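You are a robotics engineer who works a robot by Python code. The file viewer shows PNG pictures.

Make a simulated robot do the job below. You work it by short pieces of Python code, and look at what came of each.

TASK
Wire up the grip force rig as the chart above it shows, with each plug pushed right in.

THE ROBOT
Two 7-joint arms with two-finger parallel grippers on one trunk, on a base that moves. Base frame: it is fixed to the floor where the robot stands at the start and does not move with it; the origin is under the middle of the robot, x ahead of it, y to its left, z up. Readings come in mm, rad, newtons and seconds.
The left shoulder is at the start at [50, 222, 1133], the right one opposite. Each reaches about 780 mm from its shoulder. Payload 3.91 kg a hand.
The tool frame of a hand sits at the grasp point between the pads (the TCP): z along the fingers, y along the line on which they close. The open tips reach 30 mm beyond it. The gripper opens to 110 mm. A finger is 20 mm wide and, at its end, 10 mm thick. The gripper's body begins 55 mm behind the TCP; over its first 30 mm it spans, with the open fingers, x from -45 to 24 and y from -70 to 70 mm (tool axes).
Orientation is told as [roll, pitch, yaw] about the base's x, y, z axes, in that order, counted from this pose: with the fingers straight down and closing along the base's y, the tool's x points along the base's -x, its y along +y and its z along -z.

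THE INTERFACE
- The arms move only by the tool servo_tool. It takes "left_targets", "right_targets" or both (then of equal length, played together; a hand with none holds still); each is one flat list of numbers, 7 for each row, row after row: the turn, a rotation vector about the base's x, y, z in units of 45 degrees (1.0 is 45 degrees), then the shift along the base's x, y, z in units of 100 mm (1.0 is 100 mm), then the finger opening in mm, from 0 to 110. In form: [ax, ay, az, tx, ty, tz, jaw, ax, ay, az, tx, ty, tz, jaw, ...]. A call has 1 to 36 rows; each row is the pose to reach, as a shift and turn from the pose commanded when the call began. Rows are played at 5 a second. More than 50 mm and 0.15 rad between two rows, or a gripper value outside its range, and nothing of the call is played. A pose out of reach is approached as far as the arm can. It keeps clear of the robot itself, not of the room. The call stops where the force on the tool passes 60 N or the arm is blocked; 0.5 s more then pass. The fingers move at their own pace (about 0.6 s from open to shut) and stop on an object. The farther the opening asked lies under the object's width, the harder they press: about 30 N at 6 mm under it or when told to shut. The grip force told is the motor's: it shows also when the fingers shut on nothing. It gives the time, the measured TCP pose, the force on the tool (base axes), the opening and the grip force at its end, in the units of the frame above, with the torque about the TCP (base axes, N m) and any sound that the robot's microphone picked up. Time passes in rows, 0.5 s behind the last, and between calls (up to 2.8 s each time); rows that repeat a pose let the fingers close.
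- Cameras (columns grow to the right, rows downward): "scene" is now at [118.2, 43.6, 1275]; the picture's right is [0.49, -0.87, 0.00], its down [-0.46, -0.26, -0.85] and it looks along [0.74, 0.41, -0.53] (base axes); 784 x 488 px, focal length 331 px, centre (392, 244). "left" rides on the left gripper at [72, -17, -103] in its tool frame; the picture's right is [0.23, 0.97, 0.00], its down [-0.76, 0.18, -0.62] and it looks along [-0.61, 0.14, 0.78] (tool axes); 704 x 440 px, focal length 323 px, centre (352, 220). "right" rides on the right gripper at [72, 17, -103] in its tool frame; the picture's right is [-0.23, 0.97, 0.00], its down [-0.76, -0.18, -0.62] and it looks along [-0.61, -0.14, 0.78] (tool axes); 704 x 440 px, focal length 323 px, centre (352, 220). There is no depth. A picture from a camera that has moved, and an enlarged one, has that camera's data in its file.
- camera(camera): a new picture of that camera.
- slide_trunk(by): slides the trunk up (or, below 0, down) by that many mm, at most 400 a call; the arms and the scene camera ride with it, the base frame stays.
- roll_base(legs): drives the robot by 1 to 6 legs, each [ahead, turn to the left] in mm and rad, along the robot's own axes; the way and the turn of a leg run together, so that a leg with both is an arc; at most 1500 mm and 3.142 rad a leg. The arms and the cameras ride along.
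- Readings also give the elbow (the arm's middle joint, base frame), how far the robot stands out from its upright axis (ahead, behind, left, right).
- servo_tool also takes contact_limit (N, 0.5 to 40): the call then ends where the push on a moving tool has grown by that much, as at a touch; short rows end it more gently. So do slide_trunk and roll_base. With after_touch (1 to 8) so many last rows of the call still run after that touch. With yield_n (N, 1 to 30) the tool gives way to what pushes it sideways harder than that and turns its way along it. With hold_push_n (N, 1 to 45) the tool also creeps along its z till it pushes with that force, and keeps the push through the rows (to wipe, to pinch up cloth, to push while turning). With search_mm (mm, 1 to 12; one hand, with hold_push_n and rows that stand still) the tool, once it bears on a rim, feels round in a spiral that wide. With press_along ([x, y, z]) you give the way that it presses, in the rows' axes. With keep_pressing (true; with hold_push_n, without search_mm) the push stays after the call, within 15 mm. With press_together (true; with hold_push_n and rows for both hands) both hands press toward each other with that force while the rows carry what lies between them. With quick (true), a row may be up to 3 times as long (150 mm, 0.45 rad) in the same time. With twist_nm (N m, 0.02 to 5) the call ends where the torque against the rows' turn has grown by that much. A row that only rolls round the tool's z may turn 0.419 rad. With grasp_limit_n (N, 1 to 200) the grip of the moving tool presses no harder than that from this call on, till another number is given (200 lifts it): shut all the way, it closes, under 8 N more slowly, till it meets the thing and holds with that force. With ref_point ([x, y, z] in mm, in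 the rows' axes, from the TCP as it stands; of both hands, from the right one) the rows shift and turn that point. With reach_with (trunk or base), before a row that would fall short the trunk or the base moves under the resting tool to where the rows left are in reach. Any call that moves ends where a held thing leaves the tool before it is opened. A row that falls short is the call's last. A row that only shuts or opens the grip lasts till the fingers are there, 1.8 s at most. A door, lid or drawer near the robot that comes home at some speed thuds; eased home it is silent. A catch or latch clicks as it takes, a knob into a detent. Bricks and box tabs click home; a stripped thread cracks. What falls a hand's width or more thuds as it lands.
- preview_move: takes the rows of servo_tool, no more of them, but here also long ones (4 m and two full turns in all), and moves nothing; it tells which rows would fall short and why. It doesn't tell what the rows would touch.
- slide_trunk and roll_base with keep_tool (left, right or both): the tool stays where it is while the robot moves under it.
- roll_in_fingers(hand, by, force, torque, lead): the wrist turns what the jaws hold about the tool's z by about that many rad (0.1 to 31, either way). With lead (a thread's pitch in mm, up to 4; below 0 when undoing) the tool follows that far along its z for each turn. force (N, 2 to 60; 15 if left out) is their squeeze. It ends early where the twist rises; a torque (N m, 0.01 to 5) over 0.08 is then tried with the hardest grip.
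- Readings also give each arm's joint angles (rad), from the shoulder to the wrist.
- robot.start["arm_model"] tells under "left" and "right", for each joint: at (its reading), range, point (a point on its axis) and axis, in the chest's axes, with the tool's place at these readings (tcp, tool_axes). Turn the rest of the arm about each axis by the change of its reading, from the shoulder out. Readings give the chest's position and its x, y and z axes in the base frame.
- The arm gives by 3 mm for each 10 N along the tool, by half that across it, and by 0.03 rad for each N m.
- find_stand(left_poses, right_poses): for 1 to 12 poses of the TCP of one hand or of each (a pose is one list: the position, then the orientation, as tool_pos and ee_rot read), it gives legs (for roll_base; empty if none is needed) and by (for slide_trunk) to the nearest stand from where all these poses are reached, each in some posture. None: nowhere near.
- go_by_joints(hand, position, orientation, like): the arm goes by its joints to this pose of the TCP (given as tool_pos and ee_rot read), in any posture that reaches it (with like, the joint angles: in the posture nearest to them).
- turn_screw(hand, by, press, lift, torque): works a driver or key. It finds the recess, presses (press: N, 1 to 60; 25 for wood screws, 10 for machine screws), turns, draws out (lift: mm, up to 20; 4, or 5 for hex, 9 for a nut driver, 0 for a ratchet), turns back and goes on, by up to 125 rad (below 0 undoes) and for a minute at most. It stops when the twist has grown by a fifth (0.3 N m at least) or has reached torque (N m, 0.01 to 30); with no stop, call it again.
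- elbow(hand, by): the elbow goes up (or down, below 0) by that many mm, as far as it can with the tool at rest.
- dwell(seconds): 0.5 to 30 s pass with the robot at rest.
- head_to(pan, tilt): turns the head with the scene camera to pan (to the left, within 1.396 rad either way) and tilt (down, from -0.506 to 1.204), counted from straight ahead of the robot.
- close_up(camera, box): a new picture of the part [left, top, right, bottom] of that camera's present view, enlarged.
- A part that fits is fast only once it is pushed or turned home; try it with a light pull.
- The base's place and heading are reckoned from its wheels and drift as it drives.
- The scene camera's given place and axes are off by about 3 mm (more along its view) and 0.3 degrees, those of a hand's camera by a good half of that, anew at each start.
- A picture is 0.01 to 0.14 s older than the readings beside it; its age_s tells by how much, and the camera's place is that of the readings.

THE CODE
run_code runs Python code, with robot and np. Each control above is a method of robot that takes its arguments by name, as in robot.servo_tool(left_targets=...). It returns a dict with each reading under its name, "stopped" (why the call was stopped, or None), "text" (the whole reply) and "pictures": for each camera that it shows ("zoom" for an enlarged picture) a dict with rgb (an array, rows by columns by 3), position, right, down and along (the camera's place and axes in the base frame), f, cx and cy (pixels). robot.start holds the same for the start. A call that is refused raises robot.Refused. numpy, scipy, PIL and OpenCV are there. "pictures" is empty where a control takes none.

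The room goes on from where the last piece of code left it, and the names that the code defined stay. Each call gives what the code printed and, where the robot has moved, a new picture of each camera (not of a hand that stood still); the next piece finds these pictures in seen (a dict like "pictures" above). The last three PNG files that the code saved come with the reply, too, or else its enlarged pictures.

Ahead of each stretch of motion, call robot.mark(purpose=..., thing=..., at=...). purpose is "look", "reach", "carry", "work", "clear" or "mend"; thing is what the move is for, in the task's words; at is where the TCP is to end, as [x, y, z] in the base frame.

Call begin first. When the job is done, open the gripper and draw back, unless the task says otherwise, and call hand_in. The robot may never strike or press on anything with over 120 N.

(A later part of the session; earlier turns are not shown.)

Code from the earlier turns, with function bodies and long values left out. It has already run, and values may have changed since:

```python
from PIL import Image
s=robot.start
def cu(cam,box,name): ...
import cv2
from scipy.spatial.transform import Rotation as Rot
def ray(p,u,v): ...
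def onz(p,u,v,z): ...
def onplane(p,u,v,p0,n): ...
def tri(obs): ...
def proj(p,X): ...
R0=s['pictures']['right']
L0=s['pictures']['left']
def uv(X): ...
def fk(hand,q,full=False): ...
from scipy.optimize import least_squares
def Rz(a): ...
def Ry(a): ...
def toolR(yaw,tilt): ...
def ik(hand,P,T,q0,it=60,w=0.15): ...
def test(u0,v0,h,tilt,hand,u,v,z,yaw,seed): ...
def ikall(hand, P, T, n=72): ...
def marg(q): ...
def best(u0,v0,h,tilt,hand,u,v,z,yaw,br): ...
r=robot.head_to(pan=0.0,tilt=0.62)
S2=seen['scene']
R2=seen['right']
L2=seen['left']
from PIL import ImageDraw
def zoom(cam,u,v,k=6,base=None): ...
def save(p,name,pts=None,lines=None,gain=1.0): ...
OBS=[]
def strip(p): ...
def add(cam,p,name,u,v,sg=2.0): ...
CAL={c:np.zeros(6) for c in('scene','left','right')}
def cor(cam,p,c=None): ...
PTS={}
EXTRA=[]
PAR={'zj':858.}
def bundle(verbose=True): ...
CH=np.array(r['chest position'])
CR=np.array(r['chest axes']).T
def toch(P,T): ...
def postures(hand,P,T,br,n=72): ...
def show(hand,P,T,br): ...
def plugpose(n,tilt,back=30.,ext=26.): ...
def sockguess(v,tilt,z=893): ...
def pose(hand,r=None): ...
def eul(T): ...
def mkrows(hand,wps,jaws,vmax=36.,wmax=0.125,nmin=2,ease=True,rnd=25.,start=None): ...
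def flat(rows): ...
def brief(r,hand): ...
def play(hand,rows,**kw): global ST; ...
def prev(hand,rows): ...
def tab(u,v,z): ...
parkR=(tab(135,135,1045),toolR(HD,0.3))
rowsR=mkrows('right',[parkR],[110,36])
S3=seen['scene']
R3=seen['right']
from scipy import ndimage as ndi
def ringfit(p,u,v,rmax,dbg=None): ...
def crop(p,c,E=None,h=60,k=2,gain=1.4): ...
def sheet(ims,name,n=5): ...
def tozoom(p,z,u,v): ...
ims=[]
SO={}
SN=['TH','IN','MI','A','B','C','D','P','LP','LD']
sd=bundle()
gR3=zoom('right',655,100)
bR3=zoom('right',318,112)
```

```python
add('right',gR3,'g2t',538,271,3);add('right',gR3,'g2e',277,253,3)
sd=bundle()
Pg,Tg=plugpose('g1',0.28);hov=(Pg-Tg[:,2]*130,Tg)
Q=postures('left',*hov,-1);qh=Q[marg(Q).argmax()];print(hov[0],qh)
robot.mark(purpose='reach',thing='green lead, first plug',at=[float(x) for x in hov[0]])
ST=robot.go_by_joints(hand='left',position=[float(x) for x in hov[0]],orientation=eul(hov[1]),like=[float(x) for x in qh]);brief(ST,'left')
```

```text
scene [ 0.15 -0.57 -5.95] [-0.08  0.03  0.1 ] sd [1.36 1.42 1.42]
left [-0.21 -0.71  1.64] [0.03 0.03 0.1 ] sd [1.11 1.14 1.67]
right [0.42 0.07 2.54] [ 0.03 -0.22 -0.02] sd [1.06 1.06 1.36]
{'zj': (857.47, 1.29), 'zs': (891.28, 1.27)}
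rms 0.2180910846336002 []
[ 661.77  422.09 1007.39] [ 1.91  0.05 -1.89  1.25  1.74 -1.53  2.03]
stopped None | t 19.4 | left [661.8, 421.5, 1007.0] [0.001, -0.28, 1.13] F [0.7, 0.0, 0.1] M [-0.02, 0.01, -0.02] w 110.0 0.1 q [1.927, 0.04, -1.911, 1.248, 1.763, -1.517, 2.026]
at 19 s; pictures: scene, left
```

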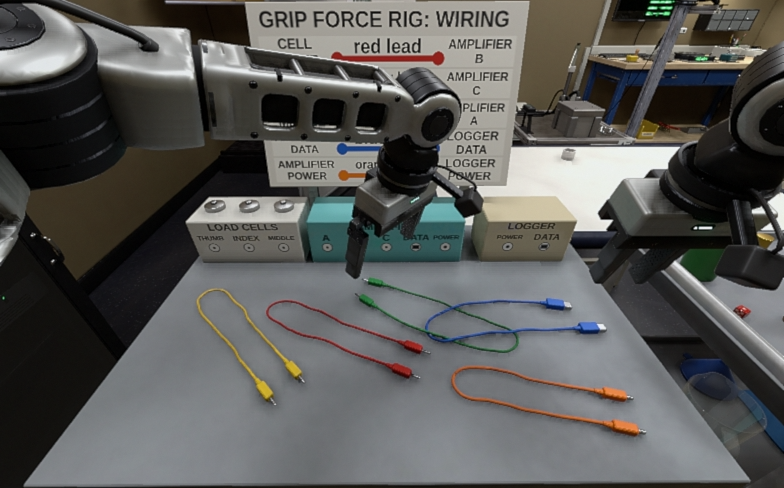

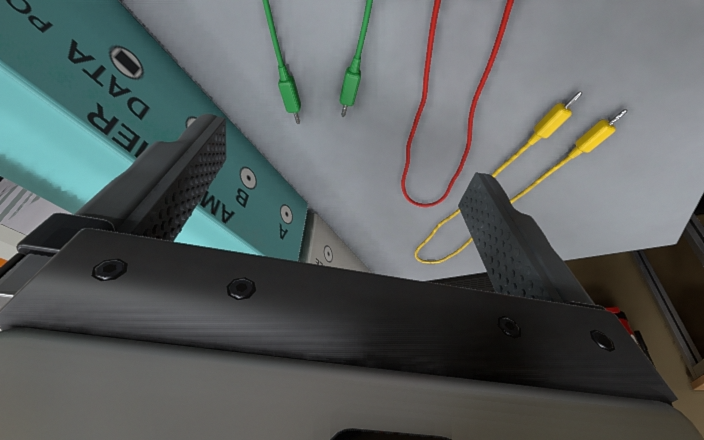

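```python
NY=np.radians(13.94);NU=np.array([np.cos(NY),np.sin(NY),0]);NV=np.array([-np.sin(NY),np.cos(NY),0]);ZZ=np.array([0,0,1.])
def view(cam): return robot.camera(camera=cam)['pictures'][cam]
def zoomat(cam,X,k=6,p=None):
    p=p or view(cam);u,v=proj(cor(cam,p),X);return zoom(cam,u,v,k)
def sockfit(cam,z,X,rad=9.0,srch=14):
    zc=cor(cam,z);g=ndi.gaussian_filter(np.array(z['rgb'],float).mean(2),1.0)
    an=np.linspace(0,2*np.pi,90,endpoint=False)
    def circ(r_): return np.array([proj(zc,X+r_*(NV*np.cos(a)+ZZ*np.sin(a))) for a in an])
    ci,co,cm=circ(rad-0.7),circ(rad+0.6),circ(rad);c0=proj(zc,X)
    sm=lambda xy:ndi.map_coordinates(g,[xy[...,1]-.5,xy[...,0]-.5],order=1,mode='nearest')
    ds=np.array([(a,b) for a in range(-srch,srch+1) for b in range(-srch,srch+1)],float)
    sc=np.clip(sm(ci[None]+ds[:,None])-sm(co[None]+ds[:,None]),0,45).mean(1);d=ds[sc.argmax()]
    for it in range(3):
        ts=np.linspace(-1,1,41);nv=(circ(rad+0.8)-circ(rad-0.8))/2
        val=sm(cm[:,None]+d+ts[None,:,None]*nv[:,None]);gr=np.gradient(val,axis=1);i=gr.argmin(1);amp=val[:,8]-val[:,32]
        e=cm+d+ts[i][:,None]*nv
        tg=np.roll(cm,-1,0)-np.roll(cm,1,0);nn=np.c_[tg[:,1],-tg[:,0]];nn/=np.linalg.norm(nn,axis=1)[:,None]
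        ok=(amp>0.45*np.percentile(amp,90))&(i>2)&(i<38)
        A=np.c_[nn,((cm-c0)*nn).sum(1)];b=((e-cm)*nn).sum(1)
        for k in range(3):
            x=np.linalg.lstsq(np.vstack([A[ok],[0,0,100]]),np.r_[b[ok],0],rcond=None)[0];rs=np.abs(A@x-b);ok&=rs<max(1.0,2.5*np.median(rs[ok]))
        d=x[:2]
    return c0+d,d,int(ok.sum()),float(x[2]),e[ok]
def obs_socks(cam,names,k=6,srch=14,commit=True,png='z1'):
    p=view(cam);ims=[]
    for n in names:
        z=zoomat(cam,PTS['s'+n],k,p);c,d,nok,sc,e=sockfit(cam,z,PTS['s'+n],srch=srch)
        print(cam,n,'shift',d,'pts',nok,'scale',round(sc,3))
        if commit and nok>35: add(cam,z,'s'+n,c[0],c[1],0.7 if nok>70 else 1.5)
        im=np.array(z['rgb']).copy()
        for a in e:
            if 0<=a[1]<im.shape[0] and 0<=a[0]<im.shape[1]: im[int(a[1]),int(a[0])]=(255,0,0)
        ims.append(crop({'rgb':im},c,h=130,k=1))
    sheet(ims,png)
obs_socks('left',['D','B','A','MI'],srch=20)
gL=zoom('left',322,92,5);save(gL,'z2');yL4=zoom('left',583,125,6);save(yL4,'z3')
```

```text
left D shift [-11.39   4.54] pts 82 scale 0.005
left B shift [-8.67  3.62] pts 89 scale 0.011
left A shift [-7.27  4.12] pts 90 scale 0.008
left MI shift [-5.07  4.57] pts 90 scale 0.007
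at 19 s; pictures: z1.png, z2.png, z3.png
```

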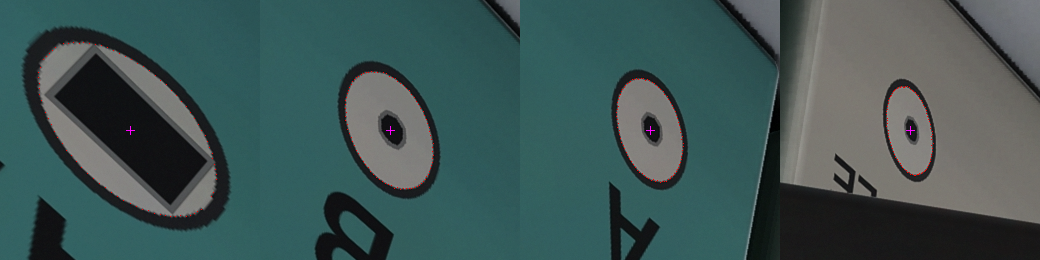

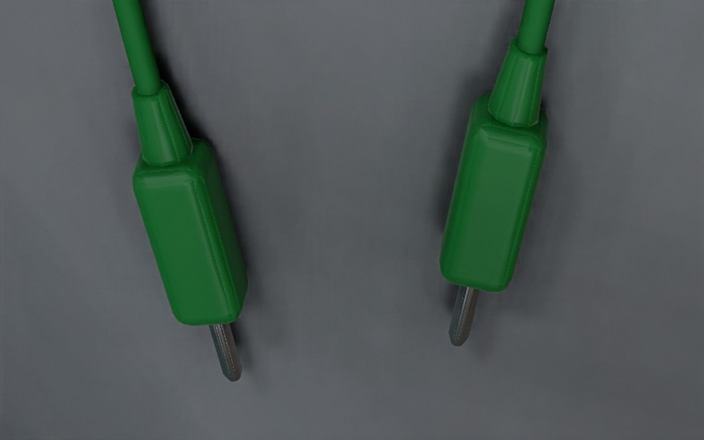

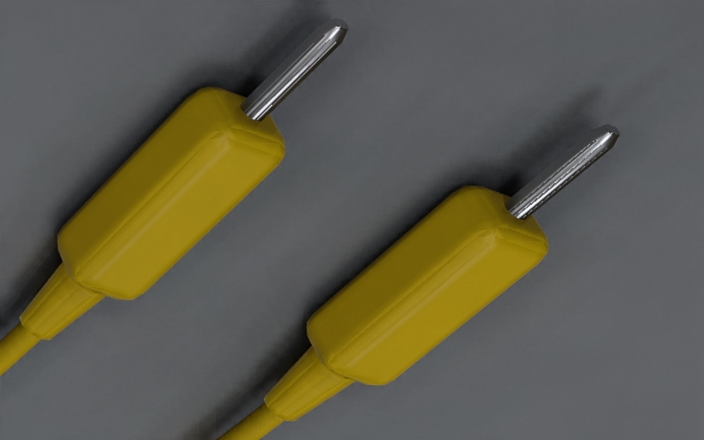

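```python
for n,p,u,v in (('g2t',gL,235,379),('g2e',gL,149,88),('g1t',gL,457,344),('g1e',gL,530,47),('y2t',yL4,341,24),('y2e',yL4,34,328),('y1t',yL4,614,129),('y1e',yL4,278,409)): add('left',p,n,u,v,3.5)
sd=bundle()
for n in ('g1','g2','y1','y2'):
    d=PTS[n+'t']-PTS[n+'e'];print(n,PTS[n+'t'],round(np.linalg.norm(d),1),round(np.degrees(np.arctan2(d[1],d[0])),1),sd[n+'t'])
for n in ('MI','A'): print(n,PTS['s'+n],sd['s'+n])
DIM={'j':dict(pin=14,body=28,rel=10,w=12,h=12,pw=3.5,ph=3.5)}
def wire(tip,d,up,m):
    d=d/np.linalg.norm(d);l=np.cross(up,d);l/=np.linalg.norm(l);up=np.cross(d,l);L=[]
    def box(a,b,w,h):
        c=[[tip-d*x+l*sy*w/2+up*sz*h/2 for sy,sz in((1,1),(1,-1),(-1,-1),(-1,1))] for x in(a,b)]
        for i in range(4): L.extend([(c[0][i],c[0][(i+1)%4]),(c[1][i],c[1][(i+1)%4]),(c[0][i],c[1][i])])
    box(m['pin'],m['pin']+m['body'],m['w'],m['h'])
    if m['pw']>7: box(0,m['pin'],m['pw'],m['ph'])
    L.append((tip,tip-d*(m['pin']+m['body']+m['rel'])))
    return L
save(cor('left',gL),'z1',lines=sum([wire(PTS[n+'t'],PTS[n+'t']-PTS[n+'e'],ZZ,DIM['j']) for n in('g1','g2')],[]),gain=1.4)
save(cor('left',yL4),'z2',lines=sum([wire(PTS[n+'t'],PTS[n+'t']-PTS[n+'e'],ZZ,DIM['j']) for n in('y1','y2')],[]),gain=1.4)
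```

```text
scene [-0.07  0.34 -6.09] [ 0.02 -0.06  0.14] sd [1.17 1.31 0.95]
left [ 1.25 -0.27  3.  ] [ 0.07 -0.04  0.13] sd [0.79 0.88 1.09]
right [ 1.63 -0.27  2.88] [-0.   -0.23  0.02] sd [0.76 0.95 0.98]
{'zj': (856.96, 1.19), 'zs': (891.09, 1.2)}
rms 0.29454721205847717 []
g1 [693.55 489.38 856.96] 52.1 64.5 [0.7  0.83 1.22]
g2 [732.89 489.56 857.06] 52.0 84.1 [0.66 0.84 1.22]
y1 [474.12 522.09 856.87] 52.5 -120.8 [0.53 0.65 1.21]
y2 [512.24 499.73 856.89] 52.4 -120.6 [0.56 0.71 1.21]
MI [750.29 653.92 891.16] [0.5  0.87 1.22]
A [770.84 570.38 891.13] [0.54 0.88 1.2 ]
at 19 s; pictures: z1.png, z2.png
```

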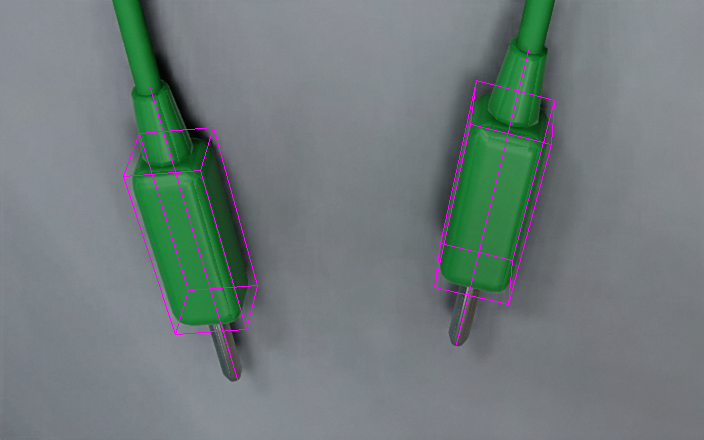

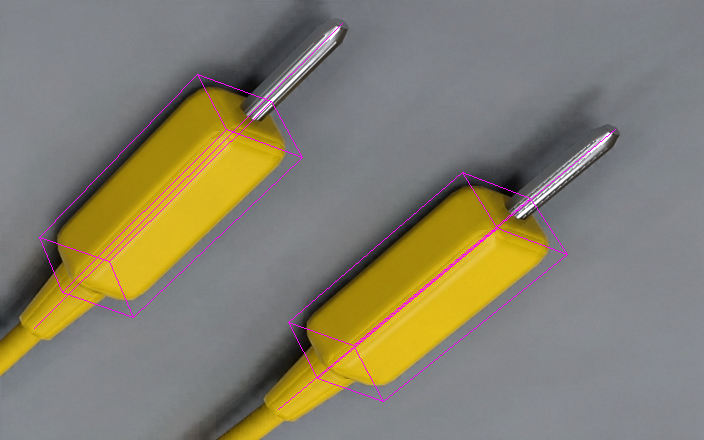

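```python
def grasp_pose(tip,yaw,tilt,back,clear=1.3,half=6.):
    d=np.array([np.cos(yaw),np.sin(yaw),0]);T=toolR(yaw,tilt)
    zt=tip[2]-half+clear+30*np.cos(tilt)+10*np.sin(tilt)
    ext=(zt-tip[2])/np.cos(tilt)
    return tip-d*back-T[:,2]*ext,T
def yawof(n): d=PTS[n+'t']-PTS[n+'e'];return np.arctan2(d[1],d[0])
G=grasp_pose(PTS['g1t'],yawof('g1'),0.28,29);print(G[0])
robot.mark(purpose='reach',thing='green lead, first plug',at=[float(x) for x in G[0]])
rows=mkrows('left',[(G[0]+[0,0,45]-G[1][:,2]*10,G[1]),(G[0]+[0,0,4],G[1])],[110,30,30],vmax=24);print(len(rows))
play('left',rows)
z=zoomat('left',PTS['g1t']-[6,14,0],3);save(cor('left',z),'z1',lines=wire(PTS['g1t'],PTS['g1t']-PTS['g1e'],ZZ,DIM['j']),gain=1.4)
z=zoomat('scene',PTS['g1t'],6);save(z,'z2',gain=1.4)
```

```text
[677.71 456.24 883.86]
8
stopped None | t 21.4 | left [678.8, 457.9, 888.0] [0.002, -0.282, 1.122] F [0.6, -0.2, -0.5] M [0.04, 0.02, -0.03] w 29.9 0.1 q [1.71, 0.066, -2.03, 1.199, 1.609, -1.321, 2.007]
   > left joints allow a turn about the tool's z of: [4.887, -1.047]
at 21 s; pictures: scene, left, z1.png, z2.png
```

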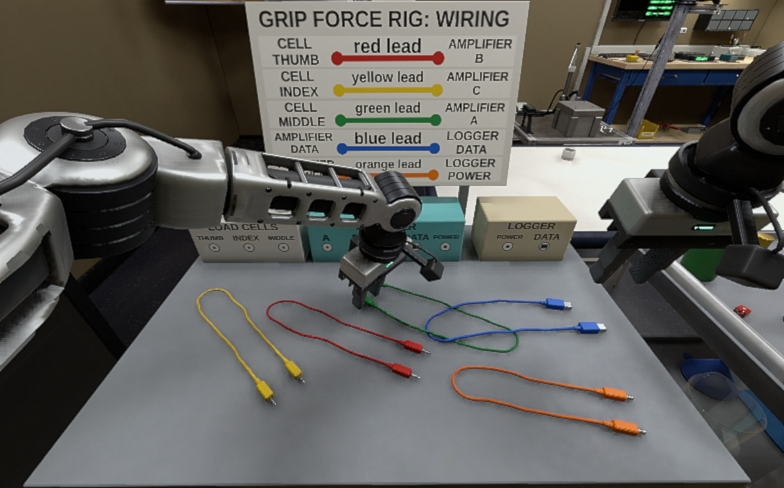

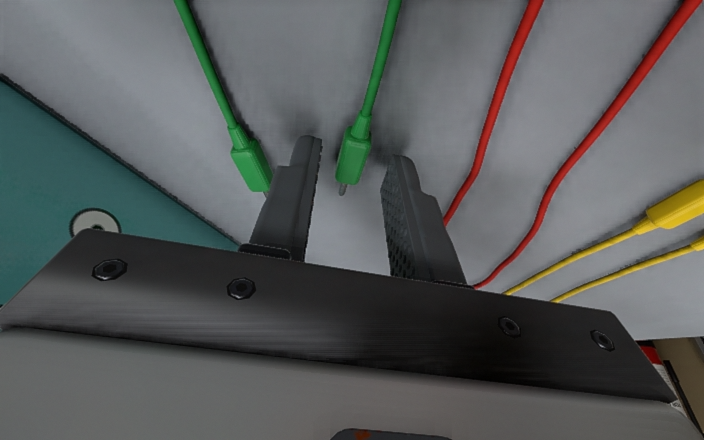

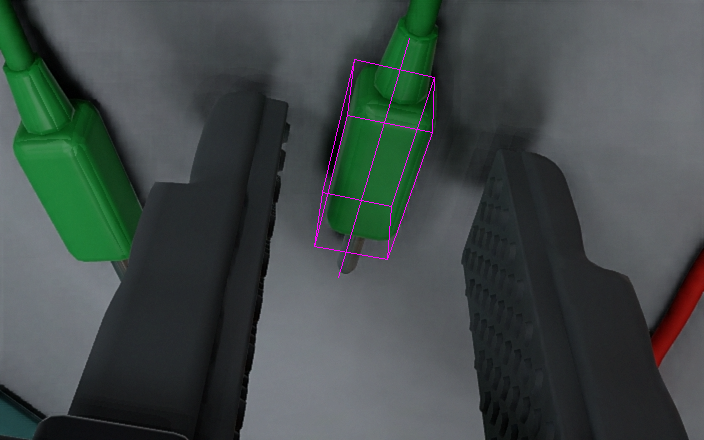

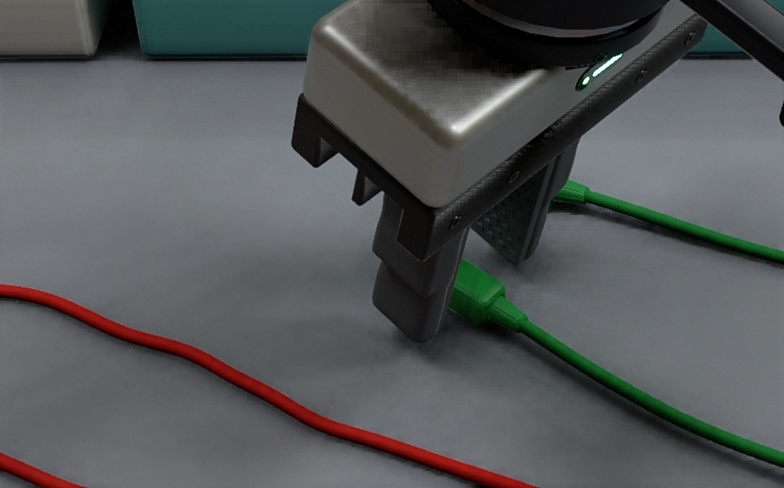

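```python
z=zoomat('left',PTS['g1t']-[6,14,0],3)
add('left',z,'g1t',345,271,3);add('left',z,'g1e',418,29,3);add('left',z,'g2e',24,63,3)
sd=bundle()
G=grasp_pose(PTS['g1t'],yawof('g1'),0.28,29);print(G[0],pose('left')[0])
def closerows(hand,G,n=3,jaw=30):
    r_=mkrows(hand,[G],[jaw,jaw],nmin=n,ease=False);return r_
play('left',closerows('left',G),contact_limit=6)
```

```text
scene [-0.72  1.29 -5.7 ] [ 0.07 -0.07  0.13] sd [1.18 1.33 0.97]
left [0.95 0.17 3.86] [0.17 0.04 0.17] sd [0.73 0.89 1.11]
right [ 2.05 -0.61  3.48] [ 0.03 -0.21  0.02] sd [0.77 0.97 1.  ]
{'zj': (856.26, 1.21), 'zs': (890.26, 1.21)}
rms 0.44841301910042963 []
[677.33 456.76 883.12] [678.8 457.9 888. ]
stopped None | t 22.5 | left [676.7, 456.5, 883.3] [0.002, -0.282, 1.122] F [0.2, 0.8, -0.7] M [0.01, 0.03, -0.02] w 29.9 0.0 q [1.702, 0.066, -2.033, 1.206, 1.6, -1.314, 2.021]
   > left joints allow a turn about the tool's z of: [4.887, -1.047]
at 23 s; pictures: scene, left, 064_zoom.png
```

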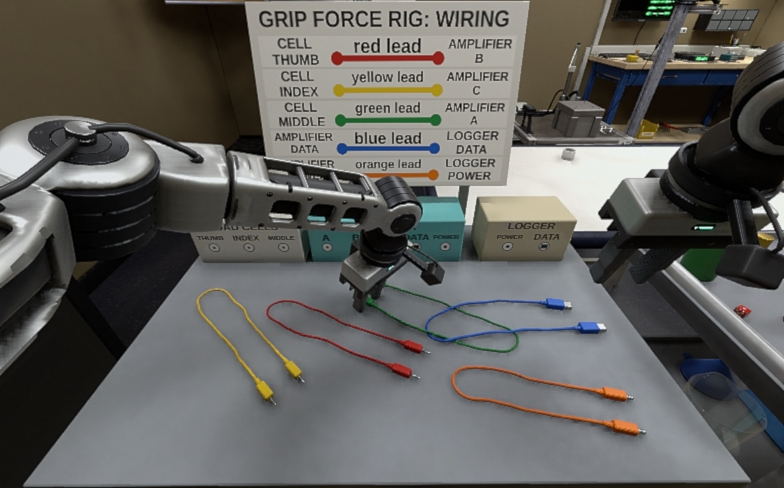

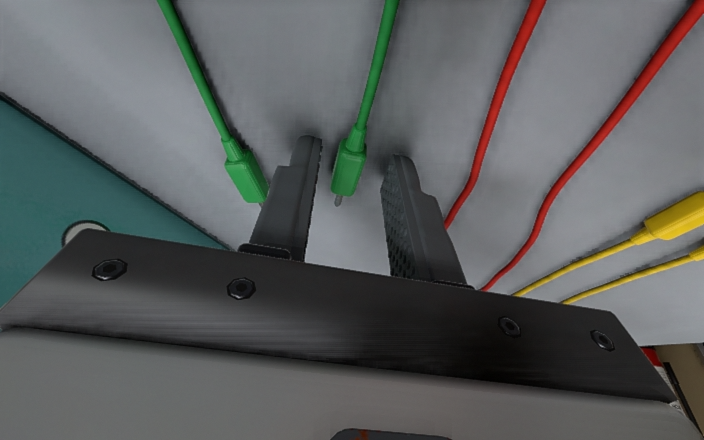

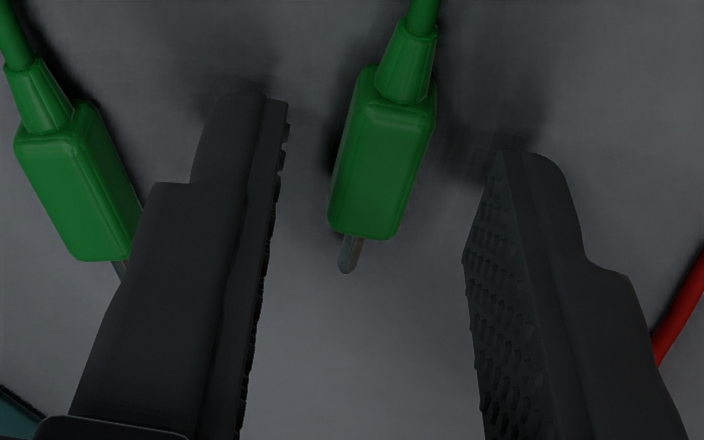

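```python
robot.mark(purpose='reach',thing='green lead, first plug (grip)',at=[float(x) for x in G[0]])
play('left',[[0,0,0,0,0,0,0]])
GP=pose('left')
def handzoom(hand,k=5):
    P,T=pose(hand);return zoomat(hand,P+T[:,2]*28-T[:,0]*3,k)
z=handzoom('left',4);save(cor('left',z),'z1',lines=wire(PTS['g1t'],PTS['g1t']-PTS['g1e'],ZZ,DIM['j']),gain=1.4);save(z,'z2',gain=1.6);zg=z
```

```text
stopped None | t 23.1 | left [676.6, 456.8, 883.5] [0.002, -0.282, 1.122] F [-0.4, 0.8, -0.7] M [0.02, 0.01, -0.04] w 11.1 29.7 q [1.702, 0.066, -2.033, 1.208, 1.6, -1.314, 2.021]
   > left joints allow a turn about the tool's z of: [4.887, -1.047]
at 23 s; pictures: scene, left, z1.png, z2.png
```

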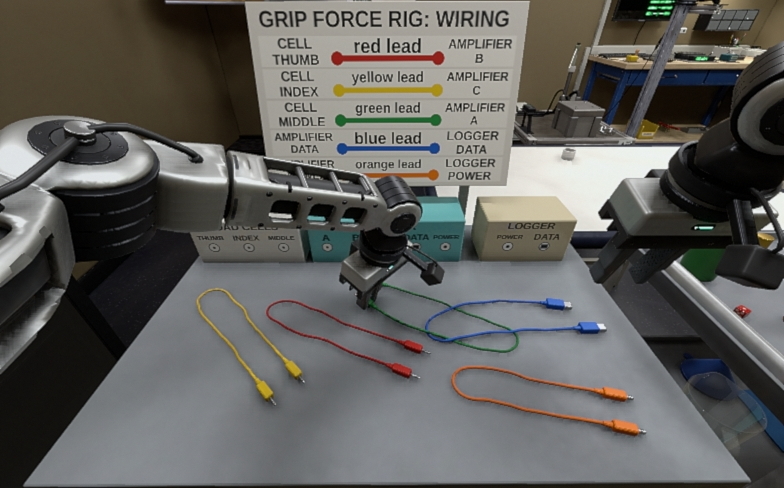

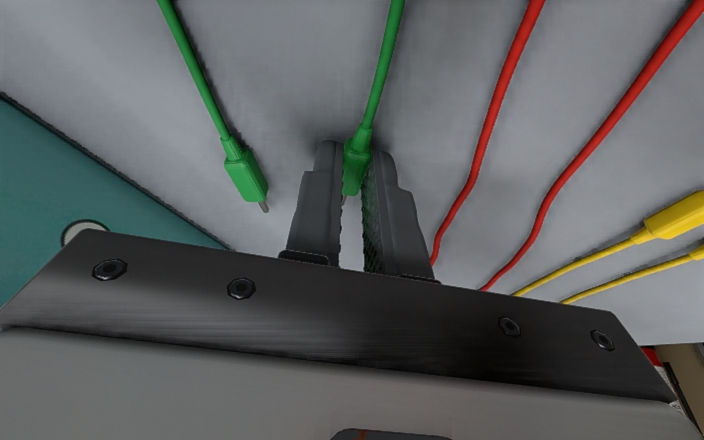

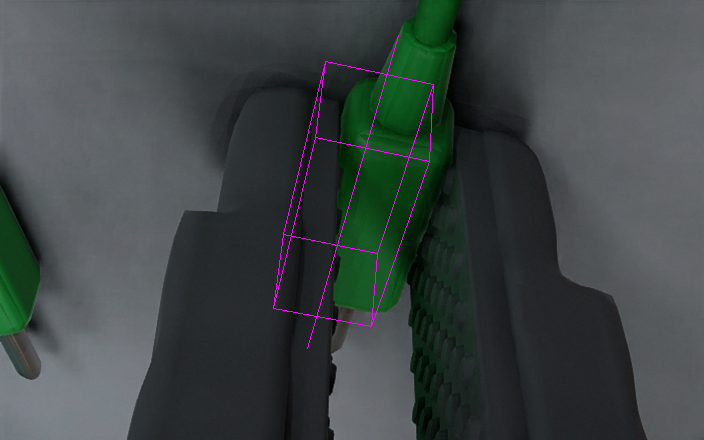

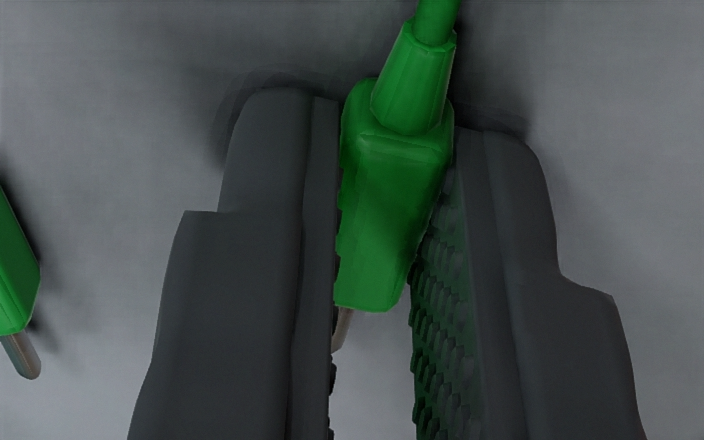

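```python
P,T=pose('left')
pl=view('left')
print('cam in tool',T.T@(pl['position']-P),'cor',T.T@(cor('left',pl)['position']-P))
print('plug est in tool: tip',T.T@(PTS['g1t']-P),'end',T.T@(PTS['g1e']-P))
def fingerlines(P,T,w):
    L=[]
    for sy in(-1,1):
        c=[P+T@np.array([x,sy*w/2,z_]) for x,z_ in((10,-20),(10,30),(-10,30),(-10,-20))]
        L+=[(c[i],c[i+1]) for i in range(3)]
    return L
save(zg,'z1',lines=fingerlines(P,T,11.1),gain=1.8)
save(cor('left',zg),'z2',lines=fingerlines(P,T,11.1),gain=1.8)
for nm,pp in (('raw',zg),('cor',cor('left',zg))):
    print(nm,'end',T.T@(onz(pp,432,36,PAR['zj'])-P),'tip',T.T@(onz(pp,332,349,PAR['zj'])-P))
Pf,Tf=fk('left',ST['left_joint angles']);print(CR@Pf+CH-P)
```

```text
cam in tool [  72.91  -15.99 -104.45] cor [  70.66  -14.5  -101.53]
plug est in tool: tip [-27.96  -0.66  36.5 ] end [22.17 -0.76 21.94]
raw end [23.49  1.31 21.56] tip [-27.81   1.42  36.42]
cor end [22.74  2.53 21.78] tip [-27.2    2.54  36.25]
[ 0.25 -1.74 -1.16]
at 23 s; pictures: z1.png, z2.png
```

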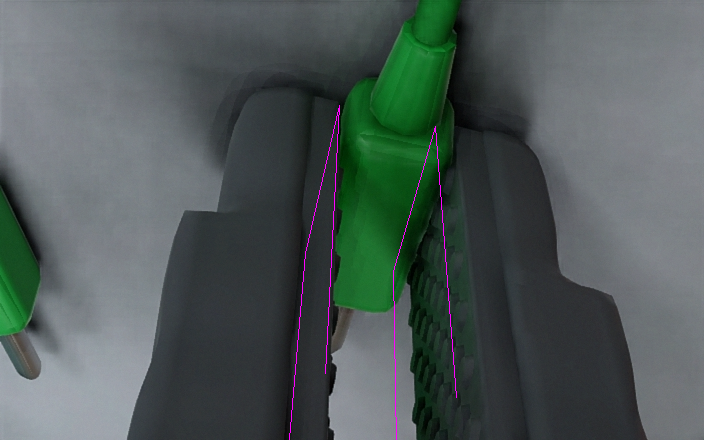

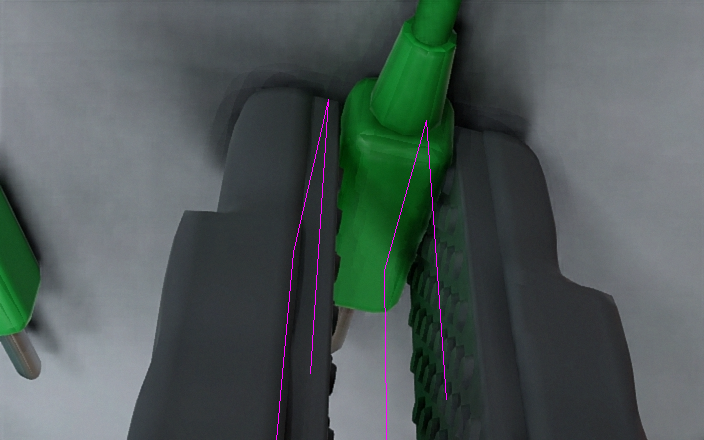

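```python
MOUNT={'left':[],'right':[]}
def logmount(hand,p,r):
    P,T=pose(hand,r);B=np.array([p['right'],p['down'],p['along']]).T
    MOUNT[hand].append((T.T@(np.array(p['position'])-P),T.T@B))
logmount('left',L0,s);logmount('right',R0,s);logmount('left',L2,r);logmount('right',R2,r);logmount('left',pl,ST);logmount('right',view('right'),ST)
for h in MOUNT:
    for a,B in MOUNT[h]: print(h,a,1000*Rot.from_matrix(B@MOUNT[h][0][1].T).as_rotvec())
def toolcam(hand,z):
    q=strip(z);q['position']=np.mean([m[0] for m in MOUNT[hand]],0)
    B=Rot.from_matrix([m[1] for m in MOUNT[hand]]).mean().as_matrix();q['right'],q['down'],q['along']=B.T;return q
tc=toolcam('left',zg)
add('left',tc,'Lft',396.5,113.5,2);PTS['Lft']=np.array([10,0,30.]);EXTRA.append(lambda P,K:(P['Lft']-[10,0,30])/[0.7,0.2,0.7])
sd=bundle()
for n in ('g1t','sMI','sA'): print(n,PTS[n])
for nm,pp in (('cor',cor('left',zg)),):
    print(nm,'end',T.T@(onz(pp,432,36,PAR['zj'])-P),'tip',T.T@(onz(pp,332,349,PAR['zj'])-P))
```

```text
left [  73.1   -17.   -104.98] [-0. -0.  0.]
left [  72.15  -16.32 -103.1 ] [1.81 0.34 0.49]
left [  72.91  -15.99 -104.45] [ 3.47  0.17 -0.56]
right [  72.68   15.78 -105.36] [-0.  0.  0.]
right [  71.69   19.11 -104.05] [-0.99 -2.39 -0.45]
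right [  73.92   16.15 -104.37] [-3.96 -1.32 -1.92]
scene [ 0.29  1.33 -5.25] [ 0.12 -0.11  0.11] sd [1.06 1.24 0.96]
left [-0.65 -0.49  3.73] [0.07 0.15 0.12] sd [0.39 0.62 1.11]
right [ 1.6  -0.22  4.11] [-0.01 -0.21  0.01] sd [0.68 0.91 0.93]
{'zj': (856.04, 1.07), 'zs': (890.27, 1.12)}
rms 0.5029214536818793 [('left', 'g2e', array([-2.9,  6.6]))]
g1t [694.37 489.53 856.  ]
sMI [751.17 654.55 890.37]
sA [771.94 570.99 890.3 ]
cor end [22.82  1.07 21.98] tip [-27.21   1.21  36.48]
at 23 s; pictures: none, as the robot has not moved
```

```python
np.set_printoptions(precision=4)
pr=view('right');ps=view('scene')
for p in (R3,pr): print(p['position'],p['along'],p['right'])
for p in (S2,S3,ps): print(p['position'],p['along'],p['right'])
print(ST['text'])
np.set_printoptions(precision=2)
d=np.abs(np.array(ps['rgb'],float)-np.array(S3['rgb'],float)).mean(2)
a=cv2.cvtColor(np.array(S3['rgb']),cv2.COLOR_RGB2GRAY)[0:260,440:600].astype(np.float32);b=cv2.cvtColor(np.array(ps['rgb']),cv2.COLOR_RGB2GRAY)[0:260,440:600].astype(np.float32);print(cv2.phaseCorrelate(a,b))
a=cv2.cvtColor(np.array(R3['rgb']),cv2.COLOR_RGB2GRAY)[0:130,200:460].astype(np.float32);b=cv2.cvtColor(np.array(pr['rgb']),cv2.COLOR_RGB2GRAY)[0:130,200:460].astype(np.float32);print(cv2.phaseCorrelate(a,b))
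```

```text
[ 527.7  126.6 1122.7] [ 0.8196  0.0591 -0.5698] [-0.0227  0.9972  0.0708]
[ 527.3  126.7 1123.2] [ 0.8198  0.0593 -0.5696] [-0.0228  0.9972  0.071 ]
[ 294.2  323.  1269.6] [ 0.7914  0.1919 -0.5804] [ 0.2357 -0.9718  0.    ]
[ 294.2  323.  1270.5] [ 0.7915  0.1919 -0.5803] [ 0.2357 -0.9718  0.    ]
[ 294.2  323.  1270.2] [ 0.7915  0.1919 -0.5803] [ 0.2357 -0.9718  0.    ]
clock: 23.1
left_tool_pos: [676.6, 456.8, 883.5]
left_ee_rot: [0.002, -0.282, 1.122]
left_contact_force: [-0.4, 0.8, -0.7]
left_mean force: [-0.01, 0.17, -0.01]
left_ft_torque: [0.02, 0.01, -0.04]
left_gripper_width: 11.1
left_grip_force: 29.7
left_joint angles: [1.702, 0.066, -2.033, 1.208, 1.6, -1.314, 2.021]
left_elbow: [452.1, 589.6, 1167.4]
right_tool_pos: [629.5, 135.3, 1045.1]
right_ee_rot: [0.002, -0.298, 0.24]
right_contact_force: [-0.9, 0.1, 0.7]
right_mean force: [0.09, 0.09, -0.15]
right_ft_torque: [-0.01, 0.01, -0.02]
right_gripper_width: 36.5
right_grip_force: 0.1
right_joint angles: [1.798, 1.166, -1.489, 2.129, 1.557, -1.595, 0.962]
right_elbow: [462.8, -141.6, 1166.8]
left joints allow a turn about the tool's z of: [4.887, -1.047]
trunk travel left (down, up): [-375.0, 107.0]
robot x, y, heading: [172.2, 288.2, 0.242]
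stands out: [579.0, 293.0, 295.0, 551.0]
chest position: [169.9, 293.4, 1133.3]
chest axes: [[0.9715, 0.2369, 0.0], [-0.2369, 0.9715, 0.0], [0.0, 0.0, 1.0]]
head pan, tilt: [-0.002, 0.62]
((0.014467289874687594, -0.0888338622225433), 0.9721388223436144)
((-0.04648201039580613, 0.5229395220448225), 0.9543265040519306)
at 23 s; pictures: none, as the robot has not moved
```

```python
HELD={}
def set_held(hand,tip,tilt):
    P,T=pose(hand);t=T.T@(tip-P);t[1]=0
    d=-T[:,0].copy();d[2]=0;d/=np.linalg.norm(d)
    HELD[hand]=dict(tip=t,dir=T.T@d,tilt=-ST[hand+'_ee_rot'][1],dz=P[2]-tip[2]);print(HELD[hand])
def ins_pose(hand,n,gap,off=(0,0)):
    H=HELD[hand];T=toolR(NY,H['tilt'])
    return PTS['s'+n]-NU*gap+NV*off[0]+ZZ*off[1]-T@H['tip'],T
set_held('left',onz(cor('left',zg),332,349,PAR['zj']),0.28)
def carry(hand,n,gap=10,lift=42,via=None,vmax=30):
    P,T=pose(hand);A=ins_pose(hand,n,gap);B=ins_pose(hand,n,gap+28,(0,4))
    wps=[(P+[0,0,lift],T)]+(via or [])+[B,A]
    rows=mkrows(hand,wps,[0]*(len(wps)+1),vmax=vmax,wmax=0.12,rnd=30);return rows,A
rows,A=carry('left','MI');print(len(rows),A[0]);prev('left',rows)
```

```text
{'tip': array([-27.21,   0.  ,  36.48]), 'dir': array([-0.96, -0.  ,  0.28]), 'tilt': 0.282, 'dz': np.float64(27.463106204440237)}
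12 [706.25 643.4  917.84]
every row is in reach
at 23 s; pictures: scene
```

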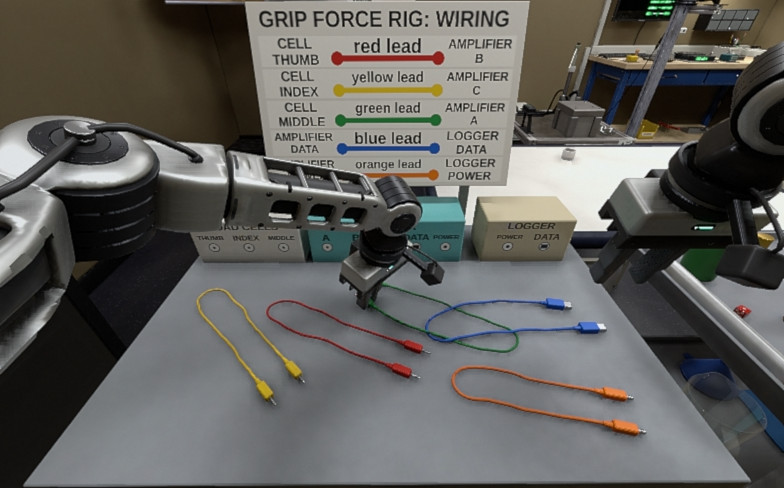

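```python
robot.mark(purpose='carry',thing='green lead, plug for CELL MIDDLE',at=[float(x) for x in A[0]])
play('left',rows)
logmount('left',view('left'),ST);print(MOUNT['left'][-1][0])
z=handzoom('left',4);save(z,'z2',gain=1.6);zh=z
save(zoomat('scene',PTS['sMI']-NU*20,6),'z3',gain=1.5)
obs_socks('left',['IN','MI','A'],k=4,srch=25,commit=False)
```

```text
stopped None | t 26.0 | left [706.2, 640.8, 916.5] [-0.008, -0.276, 0.253] F [0.1, -0.1, -0.2] M [0.0, 0.02, 0.02] w 11.1 29.9 q [1.738, 0.539, -1.99, 1.222, 1.653, -1.091, 0.693]
   > left joints allow a turn about the tool's z of: [3.665, -2.269]
[  72.74  -16.01 -105.39]
left IN shift [ -1.14 -11.89] pts 87 scale 0.01
left MI shift [ -2.72 -13.37] pts 39 scale -0.004
left A shift [ -5.89 -16.86] pts 78 scale 0.006
at 27 s; pictures: scene, left, z2.png, z3.png, z1.png
```

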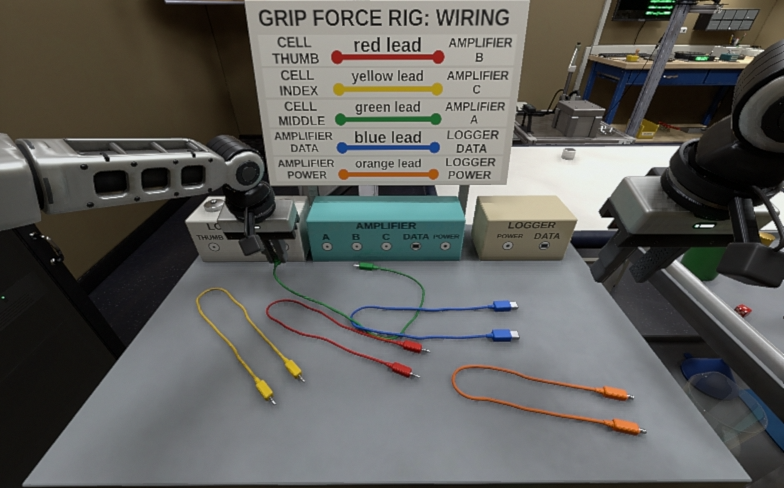

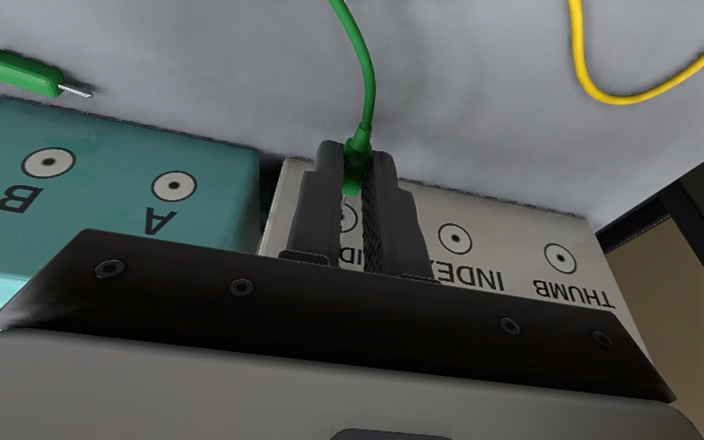

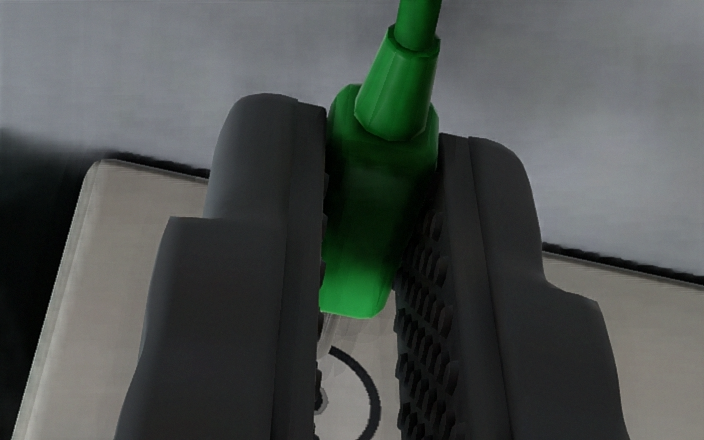

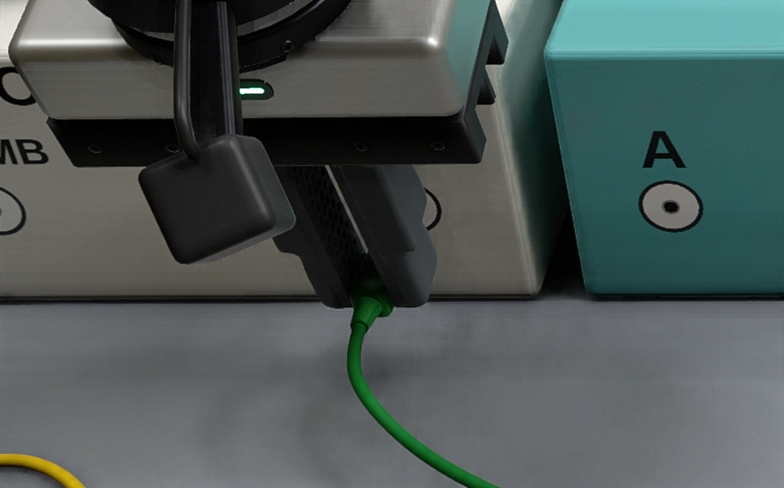

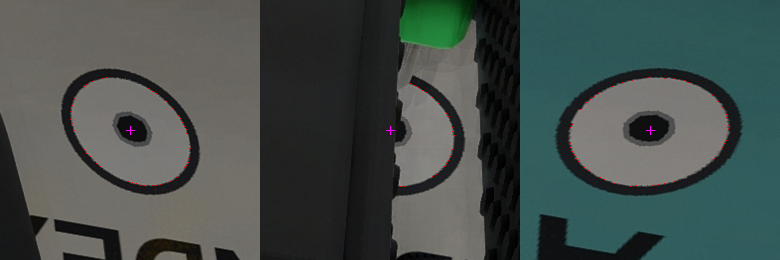

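```python
rc=robot.camera(camera='left');print(rc['text']);print({k:v for k,v in rc['pictures']['left'].items() if k!='rgb'})
obs_socks('left',['TH','IN','MI','A','B'],k=4,srch=25,commit=True)
sd=bundle()
for n in SN[:5]: print(n,PTS['s'+n])
for o in OBS:
    if o[2][0]=='s' and o[0]=='left':
        e=proj(cor(o[0],o[1]),PTS[o[2]])-[o[3],o[4]];print(o[2],e,e/o[1]['f']*np.linalg.norm(PTS[o[2]]-o[1]['position']))
```

```text
taken
{'position': array([614.2, 602.4, 996.8]), 'right': array([-0.44,  0.89, -0.07]), 'down': array([0.5 , 0.31, 0.81]), 'along': array([ 0.74,  0.32, -0.59]), 'f': 322.6, 'cx': 352.0, 'cy': 220.0, 'age_s': 0.039}
left TH shift [  1.92 -10.63] pts 83 scale 0.014
left IN shift [ -1.46 -12.09] pts 88 scale 0.01
left MI shift [ -2.46 -13.61] pts 39 scale -0.005
left A shift [ -5.82 -16.05] pts 82 scale 0.007
left B shift [ -7.75 -17.82] pts 90 scale 0.012
scene [-2.57  3.03 -3.77] [ 0.1  -0.01  0.01] sd [0.82 1.25 0.65]
left [1.26 0.23 5.68] [0.37 0.11 0.05] sd [0.38 0.62 0.45]
right [ 2.28 -1.49  4.94] [ 0.05 -0.1  -0.07] sd [0.51 0.94 0.59]
{'zj': (854.55, 0.79), 'zs': (888.38, 0.7)}
rms 0.7124375714575681 [('left', 'Lft', array([-12.2,  -0.9]))]
TH [717.12 787.   888.35]
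IN [733.43 721.09 888.38]
MI [749.66 655.26 888.43]
A [770.48 572.14 888.43]
B [784.67 515.84 888.44]
sD [ 0.59 -0.84] [ 0.08 -0.12]
sB [ 0.37 -0.74] [ 0.06 -0.12]
sA [ 0.21 -0.46] [ 0.04 -0.08]
sMI [-0.37  0.04] [-0.08  0.01]
sTH [ 0.12 -0.03] [ 0.02 -0.  ]
sIN [ 0.49 -0.06] [ 0.08 -0.01]
sMI [-0.61 -0.53] [-0.09 -0.07]
sA [-0.07  0.29] [-0.01  0.04]
sB [-0.07  1.32] [-0.01  0.23]
at 29 s; pictures: z1.png
```

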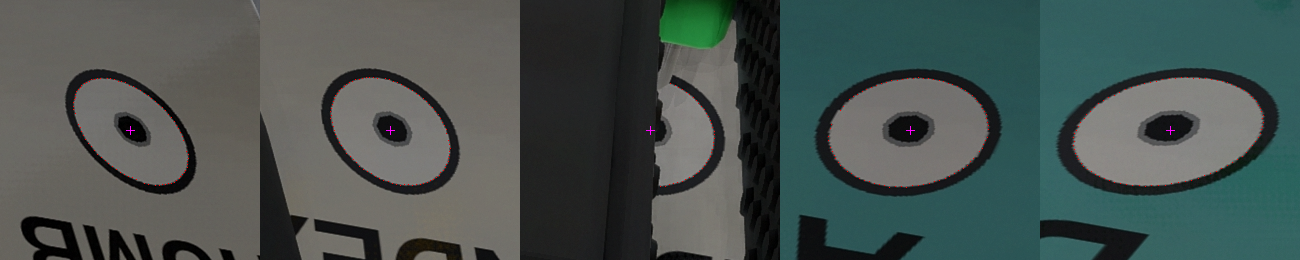

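```python
VIEWS=[]  # (cam, position, along)
VERR={}
def vid(cam,p,new=True):
    for i,(c,P_,a) in enumerate(VIEWS):
        if c==cam and np.linalg.norm(P_-p['position'])<1.2 and np.linalg.norm(a-p['along'])<0.004: return i
    if not new: return None
    VIEWS.append((cam,np.array(p['position']),np.array(p['along'])));return len(VIEWS)-1
def cor(cam,p,c=None):
    if c is None:
        c=CAL[cam]+VERR.get(vid(cam,p,False),0)
    B=np.array([p['right'],p['down'],p['along']],float).T
    u_,_,vt=np.linalg.svd(B);B=u_@vt
    B2=B@Rot.from_rotvec(c[3:]).as_matrix()
    q=dict(p);q['position']=np.array(p['position'])+B@c[:3];q['right'],q['down'],q['along']=B2.T
    return q
SV=dict(t=0.7,r=0.0015)
def bundle(verbose=True):
    names=sorted({o[2] for o in OBS});cams=('scene','left','right');pk=sorted(PAR)
    for n in names:
        if n not in PTS:
            ob=[(cor(o[0],o[1]),o[3],o[4]) for o in OBS if o[2]==n]
            PTS[n]=tri(ob)[0] if len(ob)>1 else onz(*ob[0],PAR['zj'])
    vi=np.array([vid(o[0],o[1]) for o in OBS]);nv=len(VIEWS);ci=np.array([cams.index(o[0]) for o in OBS]);ni=np.array([names.index(o[2]) for o in OBS])
    Bs=np.array([[o[1]['right'],o[1]['down'],o[1]['along']] for o in OBS]).transpose(0,2,1);u_,_,vt=np.linalg.svd(Bs);Bs=u_@vt
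    Cs=np.array([o[1]['position'] for o in OBS]);K_=np.array([[o[1]['f'],o[1]['cx'],o[1]['cy'],o[3],o[4],o[5]] for o in OBS])
    x0=np.r_[np.concatenate([CAL[c] for c in cams]),np.concatenate([VERR.get(i,np.zeros(6)) for i in range(nv)]),np.concatenate([PTS[n] for n in names]),[PAR[k] for k in pk]]
    a=18+6*nv;b=a+3*len(names)
    def unpack(x): return x[:18].reshape(3,6),x[18:a].reshape(-1,6),x[a:b].reshape(-1,3),dict(zip(pk,x[b:]))
    sv=np.array([np.array([SV['t']]*3+[SV['r']]*3)*(0.4 if v[0]=='scene' else 1) for v in VIEWS])
    sc=np.array([1,.6,.6])[:,None]*np.array([2.5,2.5,5,.0045,.0045,.0045])
    def res(x):
        C,Ve,P,K=unpack(x);c=C[ci]+Ve[vi]
        d=np.einsum('nji,nj->ni',Bs,P[ni]-Cs)-c[:,:3];d=Rot.from_rotvec(c[:,3:]).inv().apply(d)
        r_=(K_[:,1:3]+K_[:,:1]*d[:,:2]/d[:,2:]-K_[:,3:5])/K_[:,5:]
        Pd=dict(zip(names,P))
        return np.concatenate([r_.ravel(),(C/sc).ravel(),(Ve/sv).ravel()]+[np.atleast_1d(f(Pd,K)) for f in EXTRA])
    sol=least_squares(res,x0,x_scale=np.r_[np.tile([1,1,1,.002,.002,.002],3+nv),np.ones(len(x0)-a)],loss='soft_l1',f_scale=2.5)
    C,Ve,P,K=unpack(sol.x);CAL.update(dict(zip(cams,C)));VERR.update(dict(enumerate(Ve)));PTS.update(dict(zip(names,P)));PAR.update(K)
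    cov=np.linalg.pinv(sol.jac.T@sol.jac);sd=unpack(np.sqrt(np.diag(cov)))
    if verbose:
        for i,c in enumerate(cams): print(c,C[i][:3],np.degrees(C[i][3:]),'sd',sd[0][i][:3])
        print({k:(round(float(v),2),round(float(sd[3][k]),2)) for k,v in PAR.items()},'cost',round(sol.cost,1))
        rr=sol.fun[:2*len(OBS)].reshape(-1,2);print('rms',np.sqrt((rr**2).mean()),[(o[0],o[2],(e*o[5]).round(1)) for o,e in zip(OBS,rr) if np.abs(e).max()>2])
        if verbose>1:
            for v,e in zip(VIEWS,Ve): print(v[0],v[1],e[:3],e[3:]*1000)
    return dict(zip(names,sd[2]))
# grasp view: the second plug ties it to the table
add('left',zg,'g2t',32,377,4)
for t_,r_ in ((0.15,0.0003),(1.5,0.003),(0.8,0.0015)):
    SV.update(t=t_,r=r_);print('--',t_);sd=bundle(2 if t_==0.8 else 1)
    pg=cor('left',zg);Bg=np.array([pg['right'],pg['down'],pg['along']]).T
    pn=cor('left',view('left'));Bn=np.array([pn['right'],pn['down'],pn['along']]).T
    for nm,(u,v) in dict(tip=(332,349),end=(432,36)).items():
        X=pn['position']+Bn@Bg.T@(onz(pg,u,v,PAR['zj'])-pg['position']);d=X-PTS['sMI'];print(nm,np.array([d@NU,d@NV,d[2]]))
z6=handzoom('left',6);save(z6,'z1',gain=1.7)
```

```text
-- 0.15
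scene [-1.05  1.92 -3.71] [ 0.06 -0.05 -0.01] sd [0.91 1.24 0.79]
left [-0.03 -0.03  5.03] [0.27 0.14 0.03] sd [0.39 0.65 0.58]
right [ 1.63 -0.99  4.93] [-0.01 -0.12 -0.12] sd [0.57 0.95 0.73]
{'zj': (855.02, 0.83), 'zs': (889.01, 0.78)} cost 28.6
rms 0.3788234495481395 []
tip [-8.39 -0.65 -1.25]
end [-60.41  -0.6   -0.99]
-- 1.5
scene [ 0.64  0.14 -6.08] [ 0.02 -0.08  0.04] sd [1.48 1.54 2.07]
left [-0.17  0.23  2.38] [0.09 0.04 0.04] sd [0.94 1.03 1.57]
right [ 0.27 -0.07  2.47] [-0.04 -0.09 -0.04] sd [1.19 1.2  1.85]
{'zj': (857.21, 1.6), 'zs': (891.14, 1.62)} cost 7.7
rms 0.23250021061576975 []
tip [-9.23 -0.74 -0.72]
end [-61.21  -0.69  -0.49]
-- 0.8
scene [ 0.55  0.44 -5.41] [ 0.02 -0.09  0.04] sd [1.26 1.39 1.59]
left [-0.26  0.16  3.2 ] [0.14 0.06 0.05] sd [0.69 0.85 1.22]
right [ 0.62 -0.24  3.4 ] [-0.04 -0.12 -0.07] sd [1.   1.06 1.45]
{'zj': (856.63, 1.25), 'zs': (890.57, 1.27)} cost 10.2
rms 0.24172698303451667 []
scene [ 294.2  323.  1269.6] [ 0.01  0.01 -0.02] [ 0.01 -0.03  0.01]
right [ 405.4  436.4 1249. ] [-0.08 -0.13 -0.21] [ 0.13 -0.16 -0.32]
left [ 253.7  566.7 1257.7] [-0.02 -0.23  0.01] [0.31 0.01 0.08]
right [ 527.7  126.6 1122.7] [0.25 0.06 0.44] [-0.34 -0.48 -0.05]
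left [ 635.7  326.8 1087.5] [ 0.62 -0.38 -0.18] [0.77 0.24 1.06]
left [650.8 361.9 968.2] [-0.22  0.36 -0.06] [-0.2  -0.11 -0.09]
left [  72.72  -16.44 -104.18] [-0.45 -0.18 -0.03] [ 0.1  -0.22 -0.05]
left [614.2 602.4 996.8] [-0.24  0.78  0.43] [-0.42  0.22 -0.76]
left [648.2 360.5 963.5] [ 0.26 -0.25  0.06] [0.16 0.17 0.05]
tip [-9.18 -0.73 -0.74]
end [-61.14  -0.67  -0.5 ]
at 29 s; pictures: z1.png
```

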